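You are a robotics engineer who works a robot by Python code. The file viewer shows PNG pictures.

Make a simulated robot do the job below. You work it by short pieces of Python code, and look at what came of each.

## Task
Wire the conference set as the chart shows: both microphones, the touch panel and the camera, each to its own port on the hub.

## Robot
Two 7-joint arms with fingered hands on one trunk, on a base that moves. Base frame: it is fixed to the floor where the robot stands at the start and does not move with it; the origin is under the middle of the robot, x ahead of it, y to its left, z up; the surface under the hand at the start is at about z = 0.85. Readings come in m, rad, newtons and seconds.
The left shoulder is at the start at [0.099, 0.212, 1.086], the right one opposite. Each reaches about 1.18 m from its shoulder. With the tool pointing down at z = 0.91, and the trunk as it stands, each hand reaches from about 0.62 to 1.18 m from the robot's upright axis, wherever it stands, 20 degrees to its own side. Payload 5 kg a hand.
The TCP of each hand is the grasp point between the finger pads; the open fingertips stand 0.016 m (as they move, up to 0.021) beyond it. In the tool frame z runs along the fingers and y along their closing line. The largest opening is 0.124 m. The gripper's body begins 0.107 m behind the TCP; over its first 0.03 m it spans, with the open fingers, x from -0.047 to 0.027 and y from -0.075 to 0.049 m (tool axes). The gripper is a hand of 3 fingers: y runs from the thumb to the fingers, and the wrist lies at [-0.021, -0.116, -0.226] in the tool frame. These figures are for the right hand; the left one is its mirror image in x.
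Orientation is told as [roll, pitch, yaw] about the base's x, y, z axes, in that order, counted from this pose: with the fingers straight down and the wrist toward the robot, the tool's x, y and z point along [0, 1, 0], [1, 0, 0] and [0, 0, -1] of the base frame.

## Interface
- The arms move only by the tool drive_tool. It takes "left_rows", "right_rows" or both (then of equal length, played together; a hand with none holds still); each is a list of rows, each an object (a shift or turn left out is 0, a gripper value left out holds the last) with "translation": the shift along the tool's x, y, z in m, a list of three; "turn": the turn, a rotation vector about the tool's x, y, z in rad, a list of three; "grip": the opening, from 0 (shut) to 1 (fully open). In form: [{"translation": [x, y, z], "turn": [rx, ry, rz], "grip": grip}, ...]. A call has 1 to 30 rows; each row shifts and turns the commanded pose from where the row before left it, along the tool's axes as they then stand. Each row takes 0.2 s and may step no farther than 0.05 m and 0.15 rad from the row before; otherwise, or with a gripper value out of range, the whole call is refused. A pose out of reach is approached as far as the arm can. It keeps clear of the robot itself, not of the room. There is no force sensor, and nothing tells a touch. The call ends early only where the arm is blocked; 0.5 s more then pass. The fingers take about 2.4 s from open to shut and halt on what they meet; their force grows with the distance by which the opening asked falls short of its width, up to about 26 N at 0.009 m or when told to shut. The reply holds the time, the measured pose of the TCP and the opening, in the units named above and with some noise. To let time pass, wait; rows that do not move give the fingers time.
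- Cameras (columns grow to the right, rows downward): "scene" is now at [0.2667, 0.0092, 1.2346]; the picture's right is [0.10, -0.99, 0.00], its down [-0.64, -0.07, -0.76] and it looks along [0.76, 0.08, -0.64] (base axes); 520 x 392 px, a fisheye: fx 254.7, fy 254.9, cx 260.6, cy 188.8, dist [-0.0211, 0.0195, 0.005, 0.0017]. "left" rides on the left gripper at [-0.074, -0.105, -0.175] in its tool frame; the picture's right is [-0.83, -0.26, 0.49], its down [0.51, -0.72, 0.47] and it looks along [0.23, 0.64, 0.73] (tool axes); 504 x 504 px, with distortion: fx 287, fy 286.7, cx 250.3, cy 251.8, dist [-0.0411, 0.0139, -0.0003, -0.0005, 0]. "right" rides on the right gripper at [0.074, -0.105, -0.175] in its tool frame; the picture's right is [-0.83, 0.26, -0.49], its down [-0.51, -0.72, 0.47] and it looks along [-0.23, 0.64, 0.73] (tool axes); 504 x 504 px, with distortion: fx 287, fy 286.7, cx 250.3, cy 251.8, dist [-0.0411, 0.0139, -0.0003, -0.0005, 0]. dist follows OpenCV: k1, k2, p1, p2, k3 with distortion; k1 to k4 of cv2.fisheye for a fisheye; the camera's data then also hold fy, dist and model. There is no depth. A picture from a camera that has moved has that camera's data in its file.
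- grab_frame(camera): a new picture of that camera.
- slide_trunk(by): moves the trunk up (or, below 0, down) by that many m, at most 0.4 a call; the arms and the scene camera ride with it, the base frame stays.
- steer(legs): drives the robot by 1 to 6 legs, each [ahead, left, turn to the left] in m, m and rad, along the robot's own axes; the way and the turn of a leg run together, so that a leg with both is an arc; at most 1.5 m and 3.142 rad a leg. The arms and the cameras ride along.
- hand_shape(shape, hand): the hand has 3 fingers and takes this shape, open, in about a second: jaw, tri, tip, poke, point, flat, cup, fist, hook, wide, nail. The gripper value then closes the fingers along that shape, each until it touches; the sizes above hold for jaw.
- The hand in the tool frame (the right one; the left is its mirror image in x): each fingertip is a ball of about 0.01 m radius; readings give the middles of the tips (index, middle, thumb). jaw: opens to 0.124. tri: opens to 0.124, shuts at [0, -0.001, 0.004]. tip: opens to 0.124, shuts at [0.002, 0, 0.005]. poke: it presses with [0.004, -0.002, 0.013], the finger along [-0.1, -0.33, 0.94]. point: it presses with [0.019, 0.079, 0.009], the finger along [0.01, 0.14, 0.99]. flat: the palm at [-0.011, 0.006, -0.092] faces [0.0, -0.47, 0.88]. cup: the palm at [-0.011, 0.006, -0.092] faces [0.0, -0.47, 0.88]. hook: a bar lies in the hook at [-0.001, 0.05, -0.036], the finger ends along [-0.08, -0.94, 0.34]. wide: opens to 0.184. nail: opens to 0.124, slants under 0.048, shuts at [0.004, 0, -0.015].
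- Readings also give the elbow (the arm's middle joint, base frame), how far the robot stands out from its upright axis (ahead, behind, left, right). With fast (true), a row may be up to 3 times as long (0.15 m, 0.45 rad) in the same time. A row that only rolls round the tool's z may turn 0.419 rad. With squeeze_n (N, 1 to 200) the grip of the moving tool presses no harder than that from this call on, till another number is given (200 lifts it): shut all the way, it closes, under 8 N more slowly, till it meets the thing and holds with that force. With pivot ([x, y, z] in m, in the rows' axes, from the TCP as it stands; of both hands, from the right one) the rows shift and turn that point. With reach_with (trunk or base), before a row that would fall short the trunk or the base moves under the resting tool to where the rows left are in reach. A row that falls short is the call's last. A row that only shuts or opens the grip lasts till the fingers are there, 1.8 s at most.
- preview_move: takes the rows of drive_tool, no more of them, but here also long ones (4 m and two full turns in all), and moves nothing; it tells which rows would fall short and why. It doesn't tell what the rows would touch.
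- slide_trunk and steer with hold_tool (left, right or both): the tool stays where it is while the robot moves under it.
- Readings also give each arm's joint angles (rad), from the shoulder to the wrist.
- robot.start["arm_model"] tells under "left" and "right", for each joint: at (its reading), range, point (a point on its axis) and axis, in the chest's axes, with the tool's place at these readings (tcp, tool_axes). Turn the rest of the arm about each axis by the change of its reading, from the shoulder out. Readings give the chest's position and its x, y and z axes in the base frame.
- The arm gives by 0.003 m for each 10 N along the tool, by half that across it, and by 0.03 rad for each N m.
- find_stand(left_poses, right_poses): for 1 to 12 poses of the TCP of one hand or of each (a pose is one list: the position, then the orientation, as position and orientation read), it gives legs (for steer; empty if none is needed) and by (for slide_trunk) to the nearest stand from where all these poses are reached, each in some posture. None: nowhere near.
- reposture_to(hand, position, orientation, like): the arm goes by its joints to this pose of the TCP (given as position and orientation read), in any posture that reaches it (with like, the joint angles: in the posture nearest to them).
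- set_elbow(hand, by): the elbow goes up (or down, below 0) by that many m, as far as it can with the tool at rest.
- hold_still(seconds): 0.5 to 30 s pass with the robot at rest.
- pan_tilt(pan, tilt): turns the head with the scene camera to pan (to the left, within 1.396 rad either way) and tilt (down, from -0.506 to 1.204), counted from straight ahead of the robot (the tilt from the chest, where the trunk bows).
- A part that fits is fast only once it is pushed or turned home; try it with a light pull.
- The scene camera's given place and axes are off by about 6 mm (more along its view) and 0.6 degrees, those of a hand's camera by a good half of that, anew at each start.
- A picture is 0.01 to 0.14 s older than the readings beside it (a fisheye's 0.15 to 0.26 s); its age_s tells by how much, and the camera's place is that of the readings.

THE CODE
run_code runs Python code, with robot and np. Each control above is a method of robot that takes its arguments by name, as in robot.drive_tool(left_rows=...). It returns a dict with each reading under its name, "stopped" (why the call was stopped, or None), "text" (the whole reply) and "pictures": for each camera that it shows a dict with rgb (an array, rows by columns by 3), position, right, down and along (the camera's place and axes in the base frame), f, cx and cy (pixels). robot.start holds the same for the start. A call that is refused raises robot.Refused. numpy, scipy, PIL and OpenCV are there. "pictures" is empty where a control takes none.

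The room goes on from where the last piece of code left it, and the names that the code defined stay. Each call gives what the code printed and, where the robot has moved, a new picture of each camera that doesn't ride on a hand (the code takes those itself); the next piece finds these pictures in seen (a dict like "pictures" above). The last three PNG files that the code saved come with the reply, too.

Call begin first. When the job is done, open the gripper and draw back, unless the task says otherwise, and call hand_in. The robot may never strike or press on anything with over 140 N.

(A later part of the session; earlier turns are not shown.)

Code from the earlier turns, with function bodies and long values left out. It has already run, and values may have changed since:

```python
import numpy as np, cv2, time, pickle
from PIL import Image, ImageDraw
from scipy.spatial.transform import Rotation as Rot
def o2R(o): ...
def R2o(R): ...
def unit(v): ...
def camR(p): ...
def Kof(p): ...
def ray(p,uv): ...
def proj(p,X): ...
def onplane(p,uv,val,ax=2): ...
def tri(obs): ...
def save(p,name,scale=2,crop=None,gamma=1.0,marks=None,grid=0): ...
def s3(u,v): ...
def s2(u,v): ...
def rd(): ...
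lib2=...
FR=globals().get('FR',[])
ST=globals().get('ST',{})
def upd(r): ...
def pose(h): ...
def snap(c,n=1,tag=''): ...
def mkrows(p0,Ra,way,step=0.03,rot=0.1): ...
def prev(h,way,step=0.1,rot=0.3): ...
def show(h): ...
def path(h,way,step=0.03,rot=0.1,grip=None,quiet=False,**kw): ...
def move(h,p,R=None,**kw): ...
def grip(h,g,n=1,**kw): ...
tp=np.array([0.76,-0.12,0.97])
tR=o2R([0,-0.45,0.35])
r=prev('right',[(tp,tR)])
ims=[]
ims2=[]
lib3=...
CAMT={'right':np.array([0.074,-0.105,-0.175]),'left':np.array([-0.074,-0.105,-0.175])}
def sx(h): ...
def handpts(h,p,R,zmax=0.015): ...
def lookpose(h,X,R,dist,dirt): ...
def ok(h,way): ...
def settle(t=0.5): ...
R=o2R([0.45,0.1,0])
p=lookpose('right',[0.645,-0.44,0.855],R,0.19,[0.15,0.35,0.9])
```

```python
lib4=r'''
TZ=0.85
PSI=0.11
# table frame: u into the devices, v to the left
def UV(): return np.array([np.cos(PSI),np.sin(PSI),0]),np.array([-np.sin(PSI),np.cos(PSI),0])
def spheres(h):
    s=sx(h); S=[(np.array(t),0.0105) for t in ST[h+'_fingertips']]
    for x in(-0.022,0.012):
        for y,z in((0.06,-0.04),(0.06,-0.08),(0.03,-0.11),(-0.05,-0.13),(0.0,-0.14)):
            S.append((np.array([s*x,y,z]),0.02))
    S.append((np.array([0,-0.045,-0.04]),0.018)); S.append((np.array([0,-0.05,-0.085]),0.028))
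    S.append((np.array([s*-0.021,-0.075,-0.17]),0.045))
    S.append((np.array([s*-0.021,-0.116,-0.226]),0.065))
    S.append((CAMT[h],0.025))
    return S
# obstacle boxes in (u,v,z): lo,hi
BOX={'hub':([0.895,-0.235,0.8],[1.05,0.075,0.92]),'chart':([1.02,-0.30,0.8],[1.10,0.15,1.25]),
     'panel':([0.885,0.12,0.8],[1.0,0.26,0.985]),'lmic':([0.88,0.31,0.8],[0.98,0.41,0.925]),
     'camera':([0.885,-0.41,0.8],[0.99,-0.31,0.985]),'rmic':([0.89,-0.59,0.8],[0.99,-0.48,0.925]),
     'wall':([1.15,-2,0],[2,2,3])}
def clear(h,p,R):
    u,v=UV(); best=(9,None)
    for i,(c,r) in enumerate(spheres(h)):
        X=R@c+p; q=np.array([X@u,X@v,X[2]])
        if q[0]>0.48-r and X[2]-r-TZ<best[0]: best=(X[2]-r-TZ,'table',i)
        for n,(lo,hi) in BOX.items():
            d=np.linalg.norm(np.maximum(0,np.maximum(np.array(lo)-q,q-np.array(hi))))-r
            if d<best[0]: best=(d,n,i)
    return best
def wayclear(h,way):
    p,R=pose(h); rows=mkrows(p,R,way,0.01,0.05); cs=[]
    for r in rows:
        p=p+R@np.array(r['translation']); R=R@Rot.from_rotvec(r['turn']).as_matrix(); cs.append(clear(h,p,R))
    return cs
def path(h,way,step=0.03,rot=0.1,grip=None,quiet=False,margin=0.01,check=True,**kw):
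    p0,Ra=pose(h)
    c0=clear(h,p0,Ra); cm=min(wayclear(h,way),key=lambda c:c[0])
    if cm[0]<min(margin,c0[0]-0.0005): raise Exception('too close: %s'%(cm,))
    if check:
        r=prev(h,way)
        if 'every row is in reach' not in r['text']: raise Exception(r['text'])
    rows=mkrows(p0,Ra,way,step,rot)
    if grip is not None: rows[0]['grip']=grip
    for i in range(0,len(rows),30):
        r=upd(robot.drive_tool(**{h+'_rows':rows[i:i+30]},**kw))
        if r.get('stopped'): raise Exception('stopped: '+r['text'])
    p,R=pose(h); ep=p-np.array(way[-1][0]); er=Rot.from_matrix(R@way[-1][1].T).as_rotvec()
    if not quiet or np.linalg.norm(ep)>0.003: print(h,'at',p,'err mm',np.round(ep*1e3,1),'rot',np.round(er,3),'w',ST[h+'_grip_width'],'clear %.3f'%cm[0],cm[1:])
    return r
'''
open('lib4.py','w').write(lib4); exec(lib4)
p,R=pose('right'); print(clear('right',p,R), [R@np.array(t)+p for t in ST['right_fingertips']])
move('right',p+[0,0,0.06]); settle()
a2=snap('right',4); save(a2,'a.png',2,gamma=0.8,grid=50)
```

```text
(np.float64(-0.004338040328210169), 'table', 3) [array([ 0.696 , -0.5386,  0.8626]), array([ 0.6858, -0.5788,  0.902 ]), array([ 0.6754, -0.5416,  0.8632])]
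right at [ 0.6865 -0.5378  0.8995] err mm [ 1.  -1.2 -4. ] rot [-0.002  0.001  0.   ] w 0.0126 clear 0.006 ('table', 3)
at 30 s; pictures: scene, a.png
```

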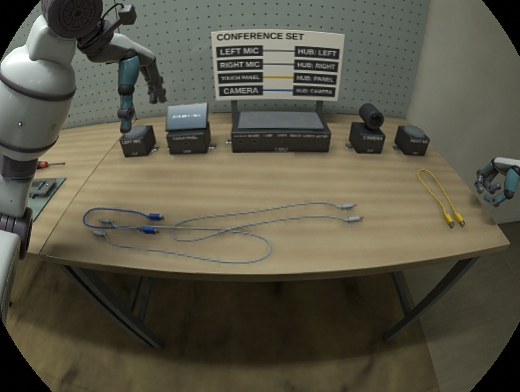

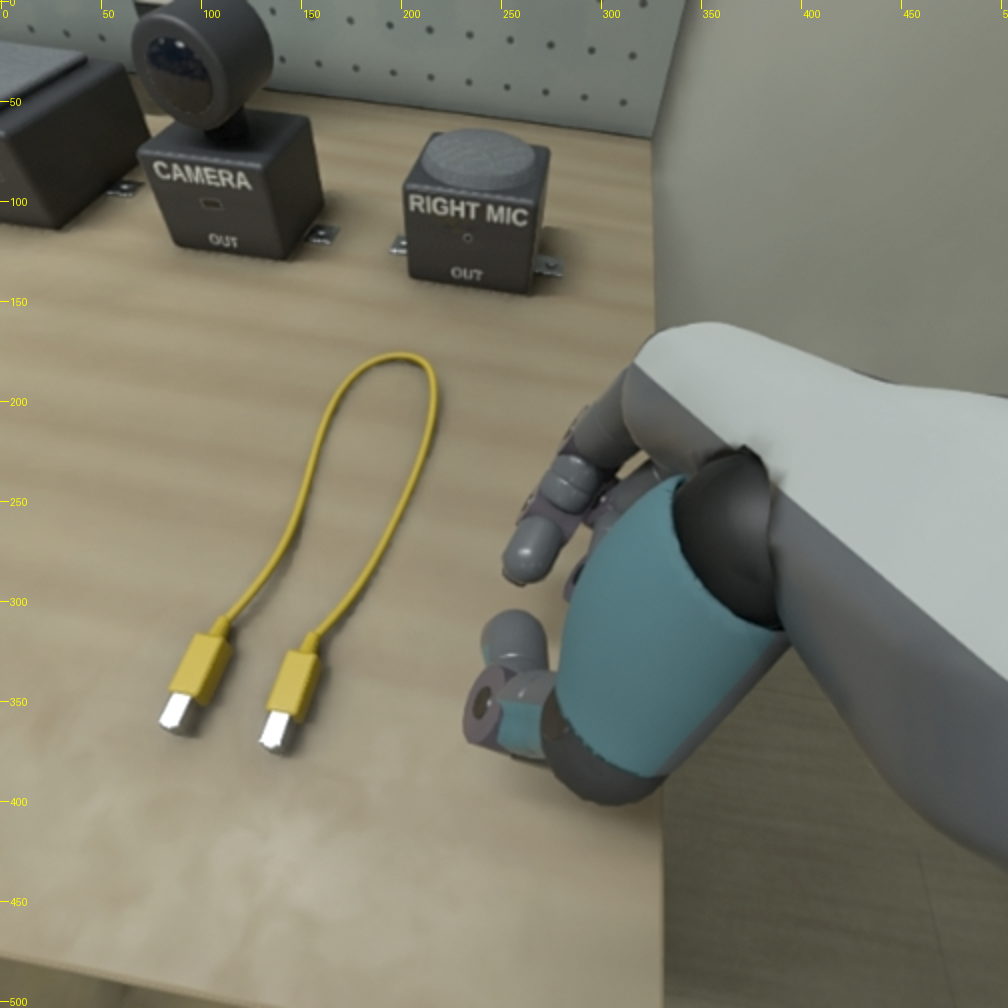

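```python
R=o2R([0.45,0.1,0]); p=lookpose('right',[0.665,-0.15,0.855],R,0.22,[0.3,0.4,0.85]); p[2]=max(p[2],0.885); print(p,clear('right',p,R))
p0,_=pose('right')
path('right',[(p0+[0,0,0.04],R),(p+[0,0,0.05],R),(p,R)]); settle(); show('right')
a3=snap('right',4); save(a3,'a.png',2,gamma=0.8,grid=50)
upd(robot.hand_shape(shape='nail',hand='left')); grip('left',0.1,n=2)
R=o2R([-0.45,0.1,0]); p=lookpose('left',[0.575,0.31,0.855],R,0.22,[0.3,0.4,0.85]); p[2]=max(p[2],0.90); print(p,clear('left',p,R))
r=prev('left',[(p+[0,0,0.05],R),(p,R)]); print(r['text'])
```

```text
[ 0.6759 -0.2833  0.885 ] (np.float64(0.035326504299080796), 'table', 3)
right at [ 0.6777 -0.2824  0.8853] err mm [1.8 0.9 0.3] rot [0.001 0.003 0.002] w 0.0126 clear 0.035 ('table', 3)
right p [ 0.6777 -0.2826  0.8854] o [0.451, 0.103, 0.002] w 0.0126 q [0.182, 2.496, -0.052, 2.107, 0.379, 0.098, 2.47] elb [0.2981, -0.5009, 1.4149] t 33.1
left width 0.0133 tips [[-0.0059, 0.0155, -0.0148], [0.0132, -0.0052, -0.0569], [-0.0029, -0.0183, -0.0179]]
[0.5859 0.4433 0.9   ] (np.float64(0.05032650429908081), 'table', 3)
every row is in reach
left fingertips at the last pose, as now bent (base frame): [[0.602, 0.444, 0.914], [0.585, 0.479, 0.946], [0.569, 0.447, 0.918]]
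at 37 s; pictures: scene, a.png
```

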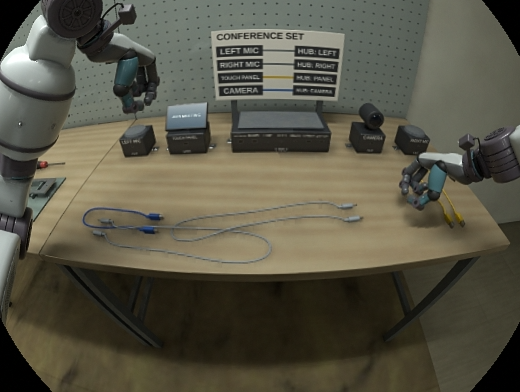

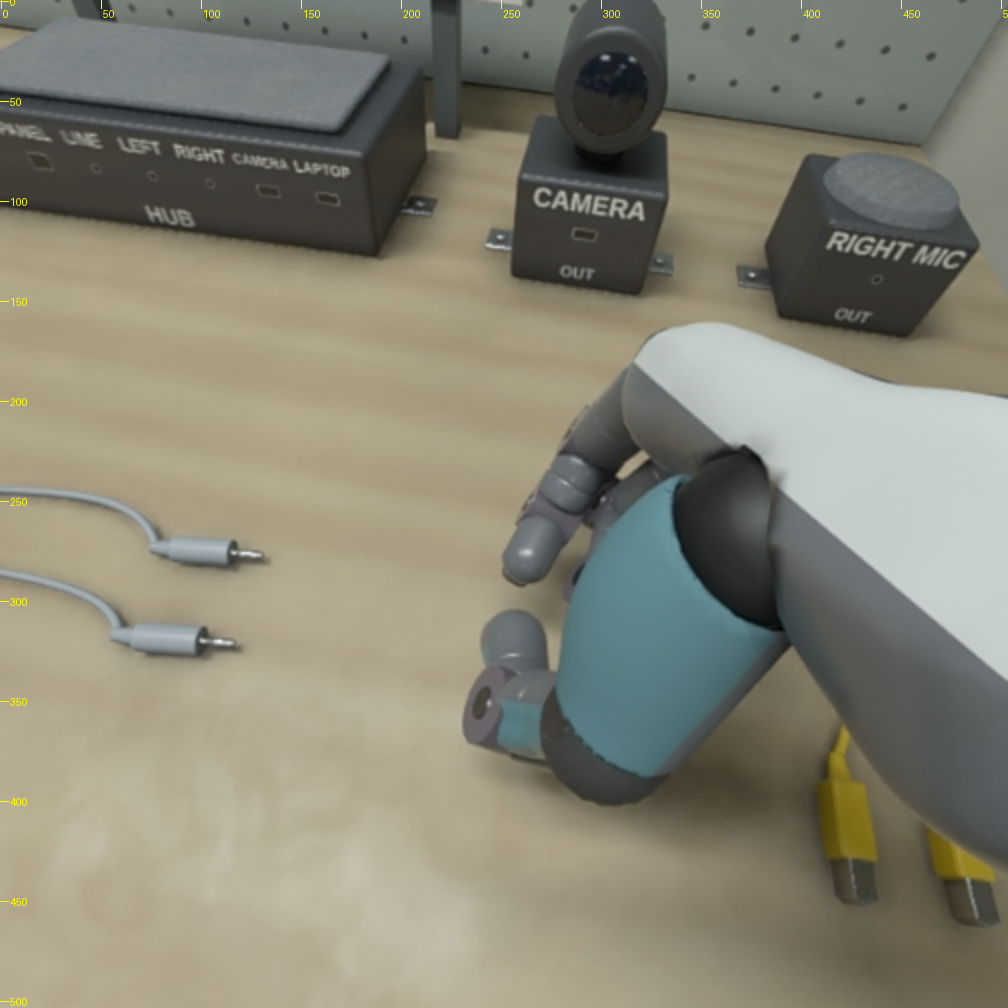

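```python
path('left',[(p+[0,0,0.05],R),(p,R)]); settle(); show('left')
a4=snap('left',4); save(a4,'a.png',2,gamma=0.8,grid=50)
uv=proj(a4,[0.58,0.29,0.855]); save(a4,'b.png',6,crop=(uv[0]-80,uv[1]-80,uv[0]+80,uv[1]+80),grid=20)
save(a3,'c.png',8,crop=(40,250,150,340),grid=20)
```

```text
left at [0.586  0.4437 0.8995] err mm [ 0.1  0.4 -0.5] rot [-0.     0.001  0.   ] w 0.0127 clear 0.050 ('table', 3)
left p [0.586  0.4434 0.8999] o [-0.447, 0.101, 0.001] w 0.0127 q [0.661, 0.995, 0.459, 2.093, 1.414, -1.578, 0.51] elb [0.1363, 0.6245, 0.8426] t 40.1
at 40 s; pictures: scene, a.png, b.png, c.png
```

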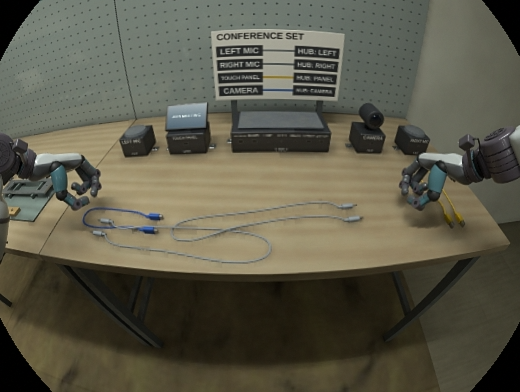

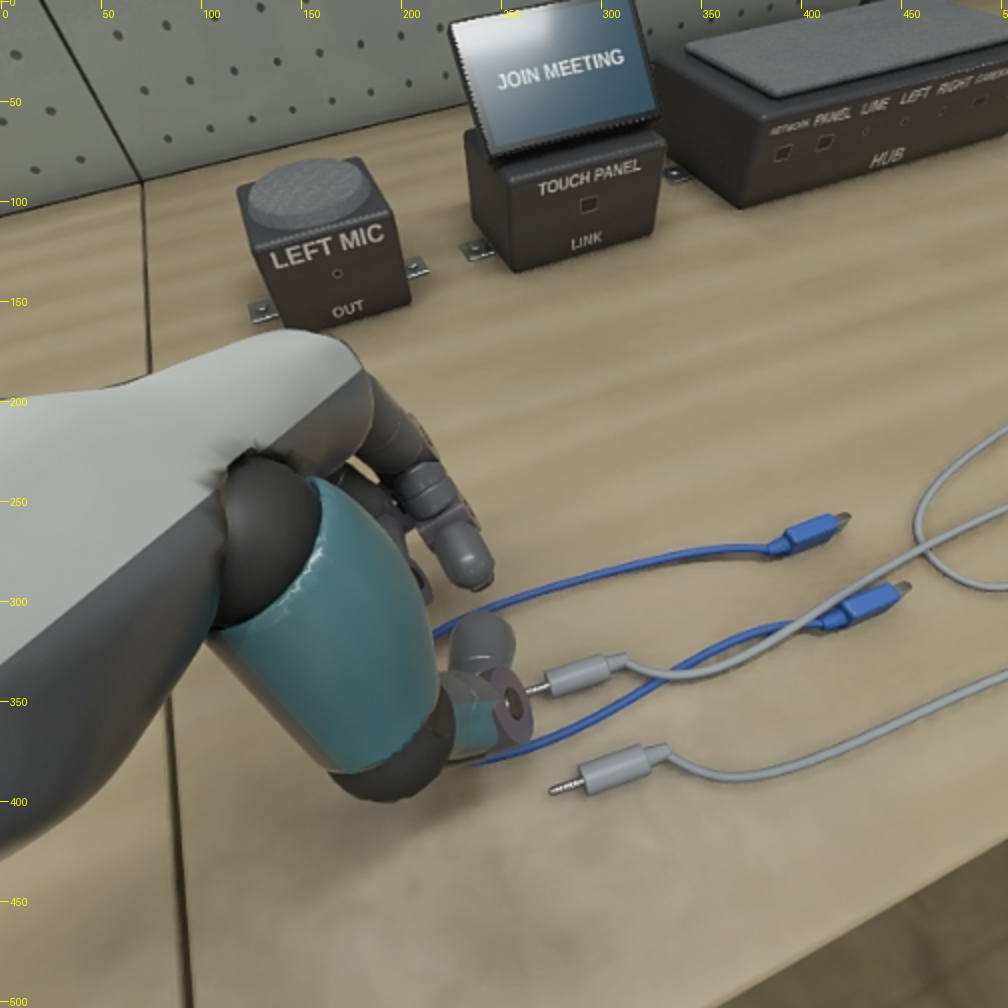

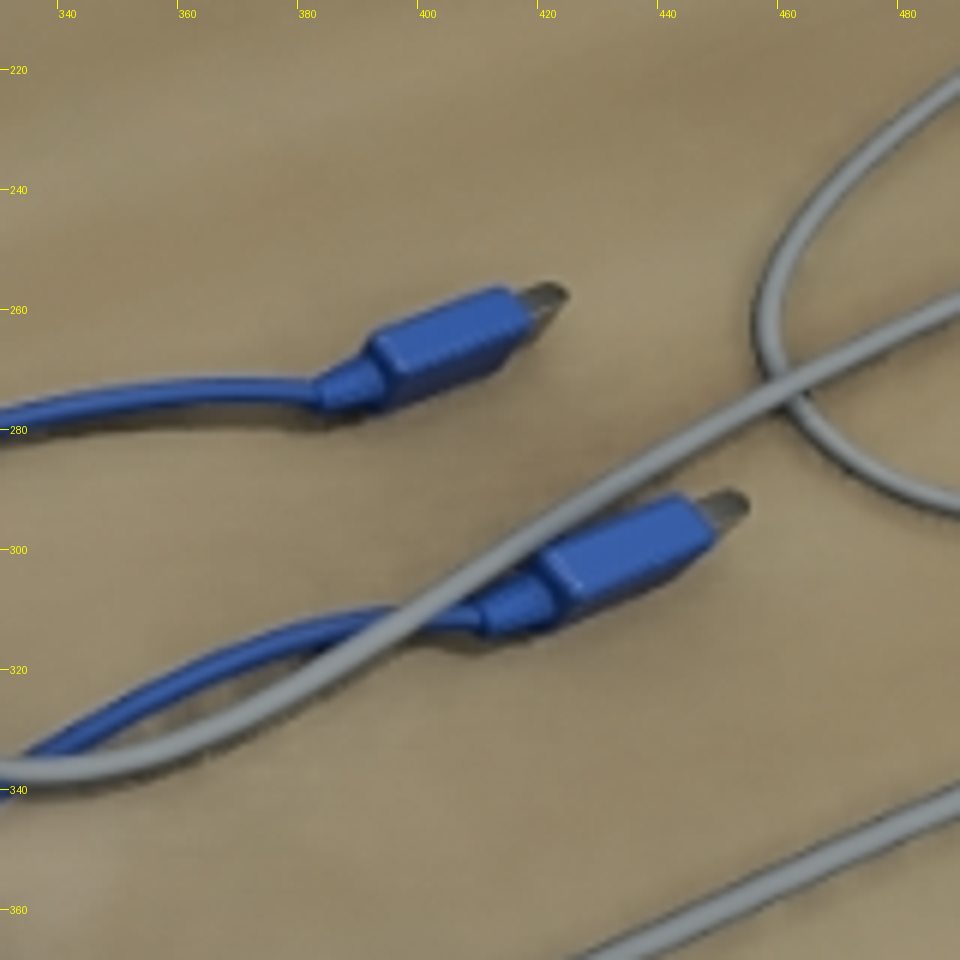

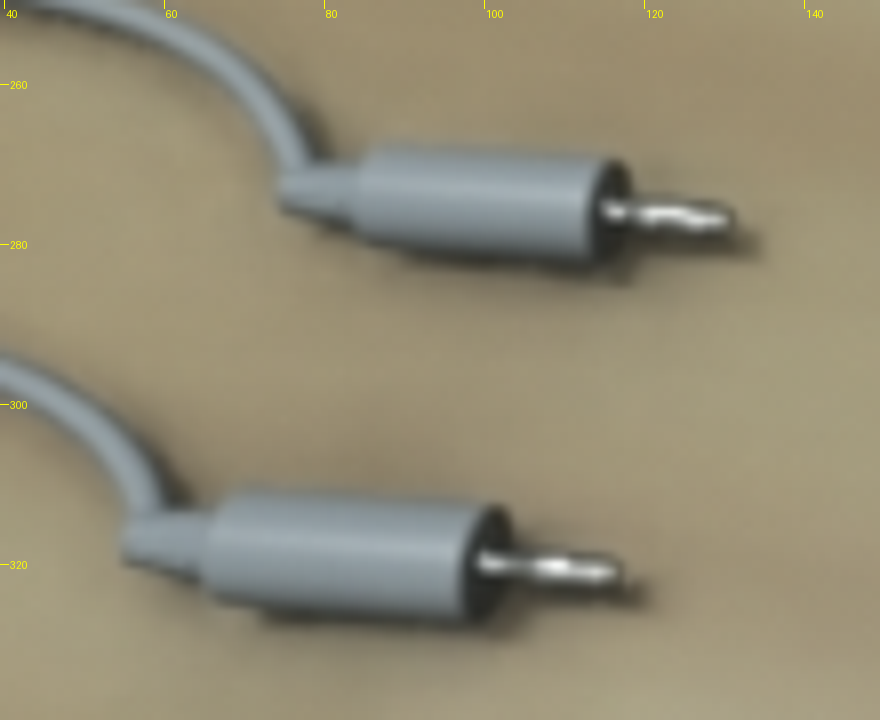

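```python
p,R=pose('left'); move('left',p+[0,0,0.15],o2R([-0.2,0,0]))
r=upd(robot.set_elbow(hand='left',by=0.35)); show('left'); print(r['text'][:200])
CAL={'left':[],'right':[]}
def view(h,X,o,dist,dirt,tag='cal',lift=0.0,n=3,step=0.04):
    R=o2R(o); p=lookpose(h,X,R,dist,dirt)
    way=[(p,R)]
    if lift: 
        p0,Ra=pose(h); way=[(p0+[0,0,lift],Ra),(p+[0,0,lift],R),(p,R)]
    try: path(h,way,step=step,rot=0.12,margin=0.025,quiet=True)
    except Exception as e:
        print('skip',o,p,str(e)[:200]); 
        if 'stopped' in str(e): raise
        return None
    settle(0.6); a=snap(h,n,tag); print(a['id'],p,ST[h+'_joint angles'],ST[h+'_elbow']); return a
p,R=pose('right'); move('right',p+[0,0,0.1])
ax=[-0.05,0.55,0.83]
V=[([0.92,-0.2,0.9],[0.4,-0.2,0.0],0.36),([0.92,-0.1,0.9],[0.0,-0.3,0.0],0.36),([0.92,-0.05,0.9],[-0.4,-0.3,0.3],0.36),([0.9,0.0,0.9],[0.0,-0.2,0.7],0.36),
   ([0.9,0.0,0.9],[0.5,-0.2,0.5],0.36),([0.9,0.0,0.9],[0.9,-0.3,0.2],0.33),([0.9,-0.1,0.9],[0.9,-0.3,-0.3],0.33),([0.9,-0.1,0.9],[0.3,-0.2,-0.5],0.36),([0.9,-0.1,0.9],[0.3,0.2,0],0.40),([0.9,-0.1,0.9],[0.5,-0.4,0],0.45)]
for X,o,d in V:
    a=view('right',X,o,d,ax)
    if a is not None: CAL['right'].append(a)
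def sheet(fr,name,cols=4,sc=1.0,gamma=0.8):
    ims=[np.array(save(a,None,sc,gamma=gamma)) for a in fr]
    while len(ims)%cols: ims.append(np.zeros_like(ims[0]))
    Image.fromarray(np.vstack([np.hstack(ims[i:i+cols]) for i in range(0,len(ims),cols)])).save(name)
sheet(CAL['right'],'a.png')
```

```text
left at [0.5847 0.4438 1.0508] err mm [-1.3  0.4  0.9] rot [-0.007  0.001  0.001] w 0.0127 clear 0.061 ('table', 3)
left p [0.5854 0.444  1.0534] o [-0.206, 0.0, 0.0] w 0.0127 q [-0.92, 1.504, 1.965, 2.135, 1.625, -1.274, 0.602] elb [0.0972, 0.6911, 1.112] t 47.5
t: 47.5
left_position: [0.5854, 0.444, 1.0534]
left_orientation: [-0.206, 0.0, 0.0]
left_grip_width: 0.0127
left_shape: nail
left_fingertips: [[-0.0048, 0.0162, -0.0152], [0.0128, -0.0037, -0.0573], [
right at [ 0.6747 -0.2813  0.9855] err mm [-2.6  0.4 -2.1] rot [-0.001  0.001 -0.001] w 0.0126 clear 0.048 ('table', 3)
right at [ 0.8116 -0.3027  0.9733] err mm [ 1.8 -2.6  0.7] rot [-0.002 -0.002 -0.003] w 0.0126 clear 0.052 ('camera', 3)
17 [ 0.8098 -0.3001  0.9726] [0.124, 2.429, 0.133, 1.895, 0.009, 0.009, 2.721] [0.308, -0.5202, 1.3867]
18 [ 0.7937 -0.1559  0.9915] [0.007, 2.562, 0.559, 2.086, 0.909, -0.737, 1.805] [0.3653, -0.4575, 1.4002]
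19 [ 0.7969 -0.0912  1.0029] [-0.255, 2.56, 0.951, 2.059, 0.88, -1.124, 1.34] [0.4308, -0.4496, 1.339]
20 [ 0.8469 -0.1179  1.0036] [-0.417, 2.339, 1.091, 1.735, 1.744, -0.6, 0.218] [0.4149, -0.5339, 1.2482]
21 [ 0.8573 -0.1474  0.9624] [-0.691, 2.232, 1.29, 1.581, 2.218, -0.604, -0.012] [0.4132, -0.5684, 1.1568]
skip [0.9, -0.3, 0.2] [ 0.8455 -0.1272  0.8935] too close: (np.float64(-0.0005450387486889696), 'camera', 4)
skip [0.9, -0.3, -0.3] [ 0.7912 -0.1855  0.8935] too close: (np.float64(0.008462542434994037), 'camera', 3)
22 [ 0.7583 -0.1255  0.982 ] [-0.248, 2.424, 0.934, 2.168, 0.97, -1.211, 2.161] [0.4018, -0.5032, 1.3148]
23 [ 0.8135 -0.1982  1.0553] [-0.284, 2.309, 1.049, 1.651, 1.88, -1.031, 0.85] [0.3836, -0.5441, 1.2848]
24 [ 0.7094 -0.2408  0.9829] [-0.344, 1.768, 0.97, 2.264, 0.812, -0.532, 1.456] [0.2094, -0.677, 1.141]
at 68 s; pictures: scene
```

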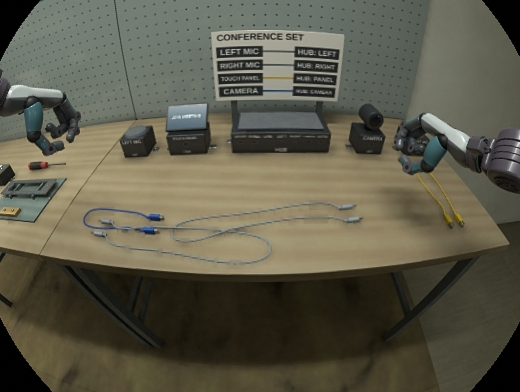

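```python
move('right',[0.66,-0.40,1.05],o2R([0.2,0,0]))
V=[([0.86,0.3,0.9],[-0.4,-0.2,0.0],0.36),([0.88,0.15,0.9],[0.0,-0.3,0.0],0.36),([0.89,0.1,0.9],[0.4,-0.3,-0.3],0.36),([0.9,0.05,0.9],[0.0,-0.2,-0.6],0.38),
   ([0.9,0.0,0.9],[-0.5,-0.2,-0.4],0.38),([0.9,0.05,0.9],[-0.8,-0.3,-0.1],0.40),([0.9,0.1,0.9],[-0.3,-0.2,0.5],0.38),([0.9,0.1,0.9],[-0.3,0.2,0],0.42),([0.9,0.1,0.9],[-0.5,-0.4,0],0.45)]
for X,o,d in V:
    a=view('left',X,o,d,ax)
    if a is not None: CAL['left'].append(a)
sheet(CAL['right'],'b.png',sc=0.8); sheet(CAL['left'],'c.png',sc=0.8)
```

```text
right at [ 0.6601 -0.3985  1.0509] err mm [0.1 1.5 0.9] rot [0.007 0.003 0.002] w 0.0126 clear 0.136 ('table', 2)
25 [0.7498 0.4001 0.9726] [-0.983, 1.698, 1.731, 1.934, 1.503, -0.768, 0.63] [0.1943, 0.6823, 1.0908]
26 [0.7537 0.2059 0.9915] [-0.791, 2.077, 1.587, 2.194, 0.838, -1.265, 1.241] [0.3583, 0.6153, 1.1337]
27 [0.7669 0.1412 1.0029] [-0.716, 2.302, 1.499, 2.161, 0.744, -1.419, 1.023] [0.4357, 0.5441, 1.1694]
28 [0.8232 0.1691 1.0178] [-0.766, 2.176, 1.616, 1.817, 1.466, -0.918, 0.328] [0.3952, 0.5857, 1.1403]
29 [0.8328 0.1543 0.975 ] [-0.848, 2.149, 1.538, 1.714, 1.845, -0.66, 0.346] [0.3919, 0.5929, 1.1143]
skip [-0.8, -0.3, -0.1] [0.7841 0.2133 0.934 ] too close: (np.float64(-0.01822948100282364), 'panel', 3)
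left at [0.7421 0.125  0.9965] err mm [-2.   2.8  0.8] rot [-0.005  0.003 -0.005] w 0.0127 clear 0.034 ('panel', 3)
30 [0.7441 0.1222 0.9957] [-0.609, 2.293, 1.405, 2.197, 0.909, -1.489, 1.963] [0.4235, 0.5442, 1.1959]
31 [0.8059 0.2022 1.0734] [-0.586, 2.241, 1.522, 1.66, 1.665, -1.281, 0.916] [0.3996, 0.564, 1.2058]
32 [0.7094 0.2408 0.9829] [-0.789, 1.74, 1.461, 2.258, 0.887, -0.6, 1.323] [0.2131, 0.6773, 1.1039]
at 91 s; pictures: scene, b.png, c.png
```

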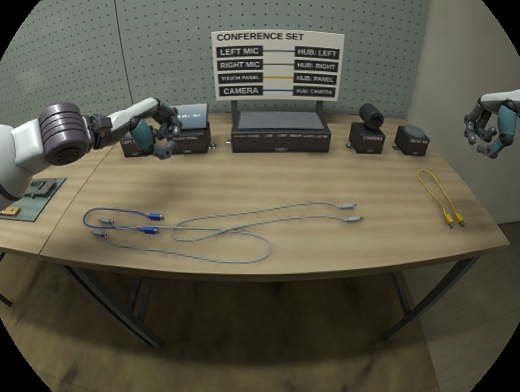

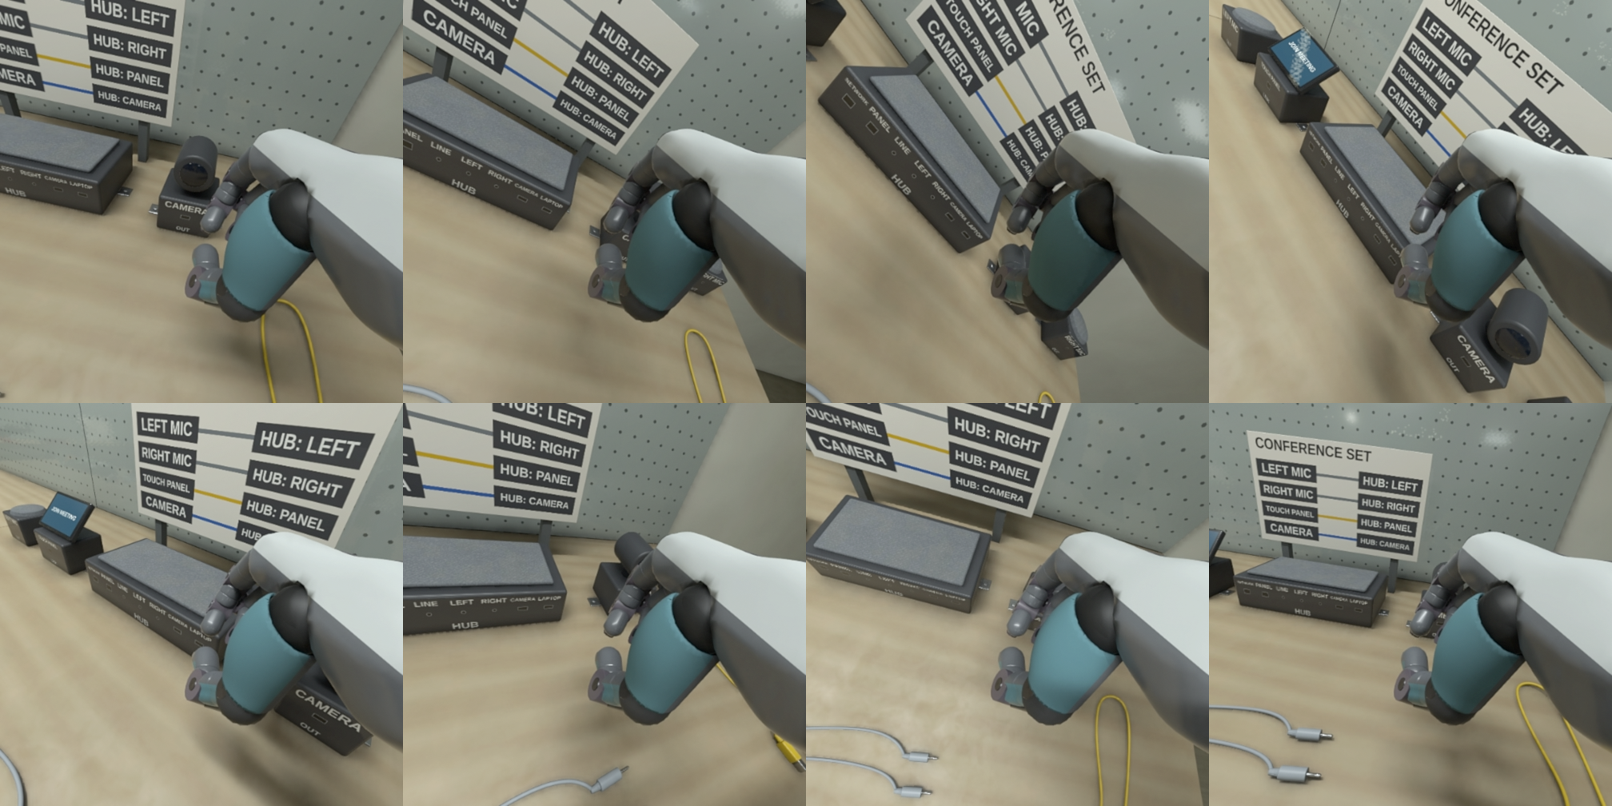

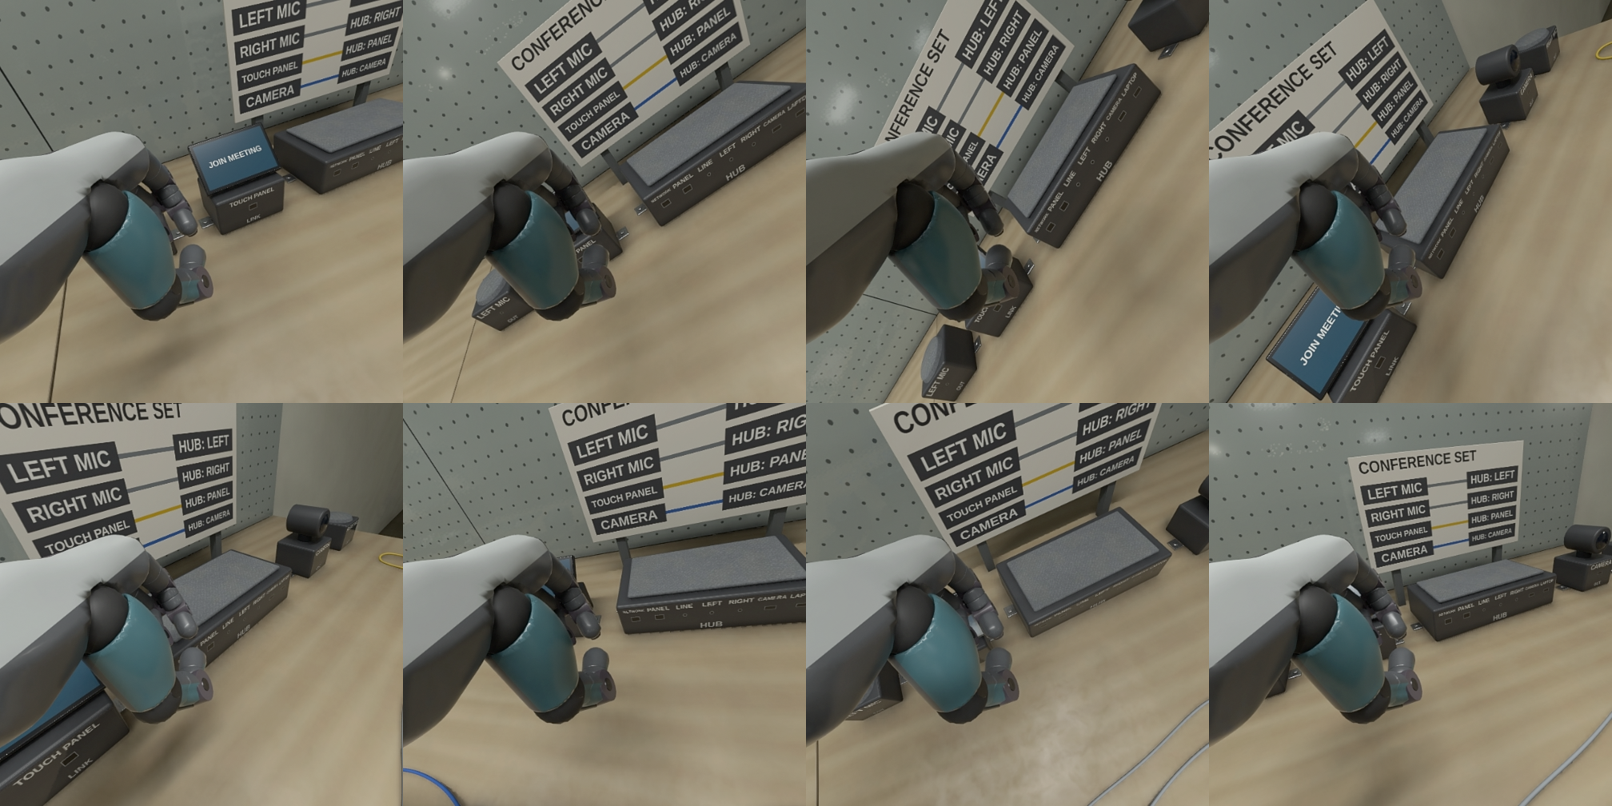

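```python
from scipy.optimize import least_squares
from scipy.sparse import lil_matrix
def handmask(c):
    m=np.full((504,504),255,np.uint8)
    poly=np.array([(503,190),(430,180),(370,152),(320,155),(275,205),(240,270),(222,350),(235,390),(300,412),(350,395),(392,350),(440,420),(503,445)])
    if c=='left': poly[:,0]=501-poly[:,0]; poly[poly[:,0]<0,0]=0
    cv2.fillPoly(m,[poly.astype(np.int32)],0); return m
frames=CAL['right']+CAL['left']+[a3,a2,a4]
sift=cv2.SIFT_create(contrastThreshold=0.02)
KP=[]
for a in frames:
    g=cv2.cvtColor(a['rgb'],cv2.COLOR_RGB2GRAY); g=cv2.resize(g,None,fx=2,fy=2,interpolation=cv2.INTER_CUBIC)
    k,d=sift.detectAndCompute(g,cv2.resize(handmask(a['cam']),None,fx=2,fy=2))
    uv=(np.array([x.pt for x in k])+.25)/2-.5
    KP.append((uv,d,ray(a,uv)))
print([len(k[0]) for k in KP])
pts=[]
for i in range(len(frames)):
  for j in range(i+1,len(frames)):
    b=frames[j]['position']-frames[i]['position']
    if np.linalg.norm(b)<0.1: continue
    n=np.cross(KP[i][2],b); n/=np.linalg.norm(n,axis=1)[:,None]
    E=np.abs(n@KP[j][2].T)
    D=np.linalg.norm(KP[i][1][:,None]-KP[j][1][None],axis=2); D[E>0.03]=1e9
    o=np.argsort(D,1)[:,:2]; d1=D[np.arange(len(D)),o[:,0]]; d2=D[np.arange(len(D)),o[:,1]]
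    for k in np.where((d1<0.6*d2)&(d1<220))[0]:
        X,_=tri([(frames[i],KP[i][0][k]),(frames[j],KP[j][0][o[k,0]])]); pts.append(X)
pts=np.array(pts); u,v=UV(); q=np.c_[pts@u,pts@v,pts[:,2]]
import matplotlib; matplotlib.use('Agg'); import matplotlib.pyplot as plt
f,axs=plt.subplots(1,2,figsize=(16,8)); axs[0].plot(q[:,1],q[:,0],'.',ms=2); axs[0].set_xlim(0.6,-0.7); axs[0].set_ylim(0.8,1.35); axs[0].grid()
axs[1].plot(q[:,0],q[:,2],'.',ms=2); axs[1].set_xlim(0.8,1.35); axs[1].set_ylim(0.8,1.3); axs[1].grid(); plt.savefig('d.png'); plt.close()
```

```text
[1242, 1251, 1280, 1568, 1513, 1010, 1081, 1717, 1911, 2247, 2139, 1921, 1667, 2276, 1520, 2127, 792, 501, 1427]
Traceback (most recent call last):
  File "code12", line 30, in <module>
    import matplotlib; matplotlib.use('Agg'); import matplotlib.pyplot as plt
    ^^^^^^^^^^^^^^^^^
ModuleNotFoundError: No module named 'matplotlib'
at 91 s; pictures: none, as the robot has not moved
```

```python
print(len(q))
im=np.full((700,1400,3),255,np.uint8)
for a in q:
    cv2.circle(im,(int((0.65-a[1])*1000),int((1.4-a[0])*1000)),1,(int(np.clip((a[2]-0.85)*1000,0,255)),0,0),-1)
for uu in np.arange(0.8,1.4,0.05): cv2.putText(im,'%.2f'%uu,(0,int((1.4-uu)*1000)),0,0.4,(0,0,255)); cv2.line(im,(40,int((1.4-uu)*1000)),(1400,int((1.4-uu)*1000)),(200,200,255))
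for vv in np.arange(-0.7,0.65,0.1): cv2.putText(im,'%.1f'%vv,(int((0.65-vv)*1000),690),0,0.4,(0,0,255))
Image.fromarray(im).save('d.png')
```

```text
14703
at 91 s; pictures: d.png
```

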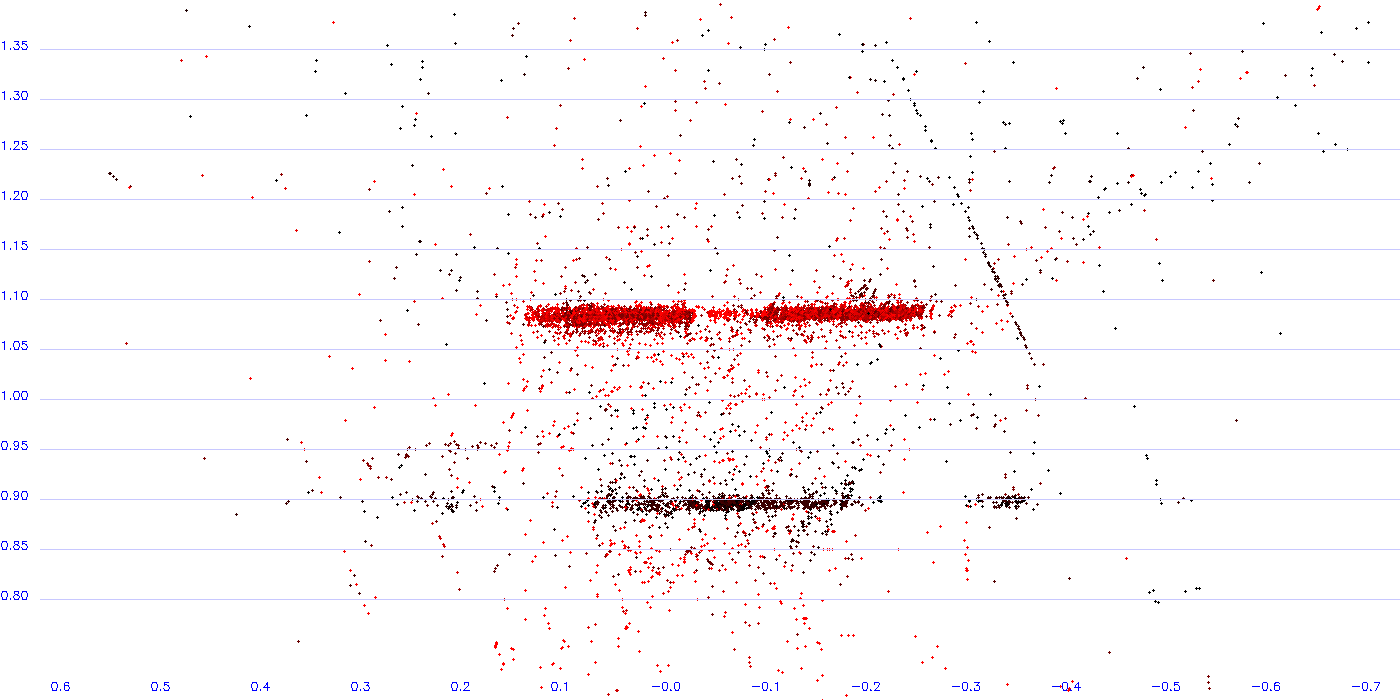

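```python
lib5=r'''
MOUNT=globals().get('MOUNT',{'left':np.zeros(6),'right':np.zeros(6),'scene':np.zeros(6)})
def fix(a,m=None):
    # picture with the calibrated camera pose
    if a.get('fixed') and m is None: return a
    m=MOUNT[a['cam']] if m is None else m
    b=dict(a); Rc=camR(a); b['position']=a['position']+Rc@m[:3]; Rn=Rc@Rot.from_rotvec(m[3:]).as_matrix()
    b['right'],b['down'],b['along']=Rn.T; b['fixed']=True; return b
def W(q):
    u,v=UV(); q=np.array(q,float); return q[...,0:1]*u+q[...,1:2]*v+q[...,2:3]*np.array([0,0,1.])
def Q(X):
    u,v=UV(); X=np.array(X,float); return np.stack([X@u,X@v,X[...,2]],-1)
def fproj(p,X):
    X=np.array(X,float); sh=X.shape[:-1]; c=(X.reshape(-1,3)-p['position'])@camR(p); z=np.maximum(c[:,2],1e-4); x=c[:,0]/z;y=c[:,1]/z; r2=x*x+y*y; d=p['dist']
    if p['model']=='fisheye':
        r=np.sqrt(r2)+1e-12; t=np.arctan(r); s=t*(1+d[0]*t**2+d[1]*t**4+d[2]*t**6+d[3]*t**8)/r; xd=x*s;yd=y*s
    else:
        s=1+d[0]*r2+d[1]*r2**2+d[4]*r2**3; xd=x*s+2*d[2]*x*y+d[3]*(r2+2*x*x); yd=y*s+d[2]*(r2+2*y*y)+2*d[3]*x*y
    return np.stack([p['f']*xd+p['cx'],p['fy']*yd+p['cy']],-1).reshape(sh+(2,))
def warp(a,O,ex,ey,nx,ny,res,mask=None):
    i,j=np.meshgrid(np.arange(nx)-(nx-1)/2,np.arange(ny)-(ny-1)/2)
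    X=np.array(O)+res*(i[...,None]*np.array(ex)+j[...,None]*np.array(ey))
    uv=fproj(a,X).astype(np.float32)
    im=cv2.remap(a['rgb'],uv[...,0],uv[...,1],cv2.INTER_CUBIC)
    if mask is None: return im
    return im,cv2.remap(mask,uv[...,0],uv[...,1],cv2.INTER_NEAREST)
def facewarp(a,q,nx,ny,res,mask=None):
    u,v=UV(); return warp(a,W(q),-v,[0,0,-1.],nx,ny,res,mask)
def peak(c):
    _,mx,_,(x,y)=cv2.minMaxLoc(c)
    if x in(0,c.shape[1]-1) or y in(0,c.shape[0]-1): return -1,0,0
    dx=0.5*(c[y,x-1]-c[y,x+1])/(c[y,x-1]-2*mx+c[y,x+1]-1e-12); dy=0.5*(c[y-1,x]-c[y+1,x])/(c[y-1,x]-2*mx+c[y+1,x]-1e-12)
    return mx,x+dx-(c.shape[1]-1)/2,y+dy-(c.shape[0]-1)/2
def gray(im): return cv2.cvtColor(im,cv2.COLOR_RGB2GRAY).astype(np.float32)
'''
open('lib5.py','w').write(lib5); exec(lib5)
HM={c:handmask(c) for c in('left','right')}; HM['scene']=np.full((392,520),255,np.uint8)
ims=[facewarp(frames[i],[0.896,-0.08,0.885],2200,200,0.0005) for i in(0,2,5,7,9,13,15,16,18)]
save(np.vstack(ims),'d.png',0.9,gamma=0.7)
```

```text
at 91 s; pictures: d.png
```

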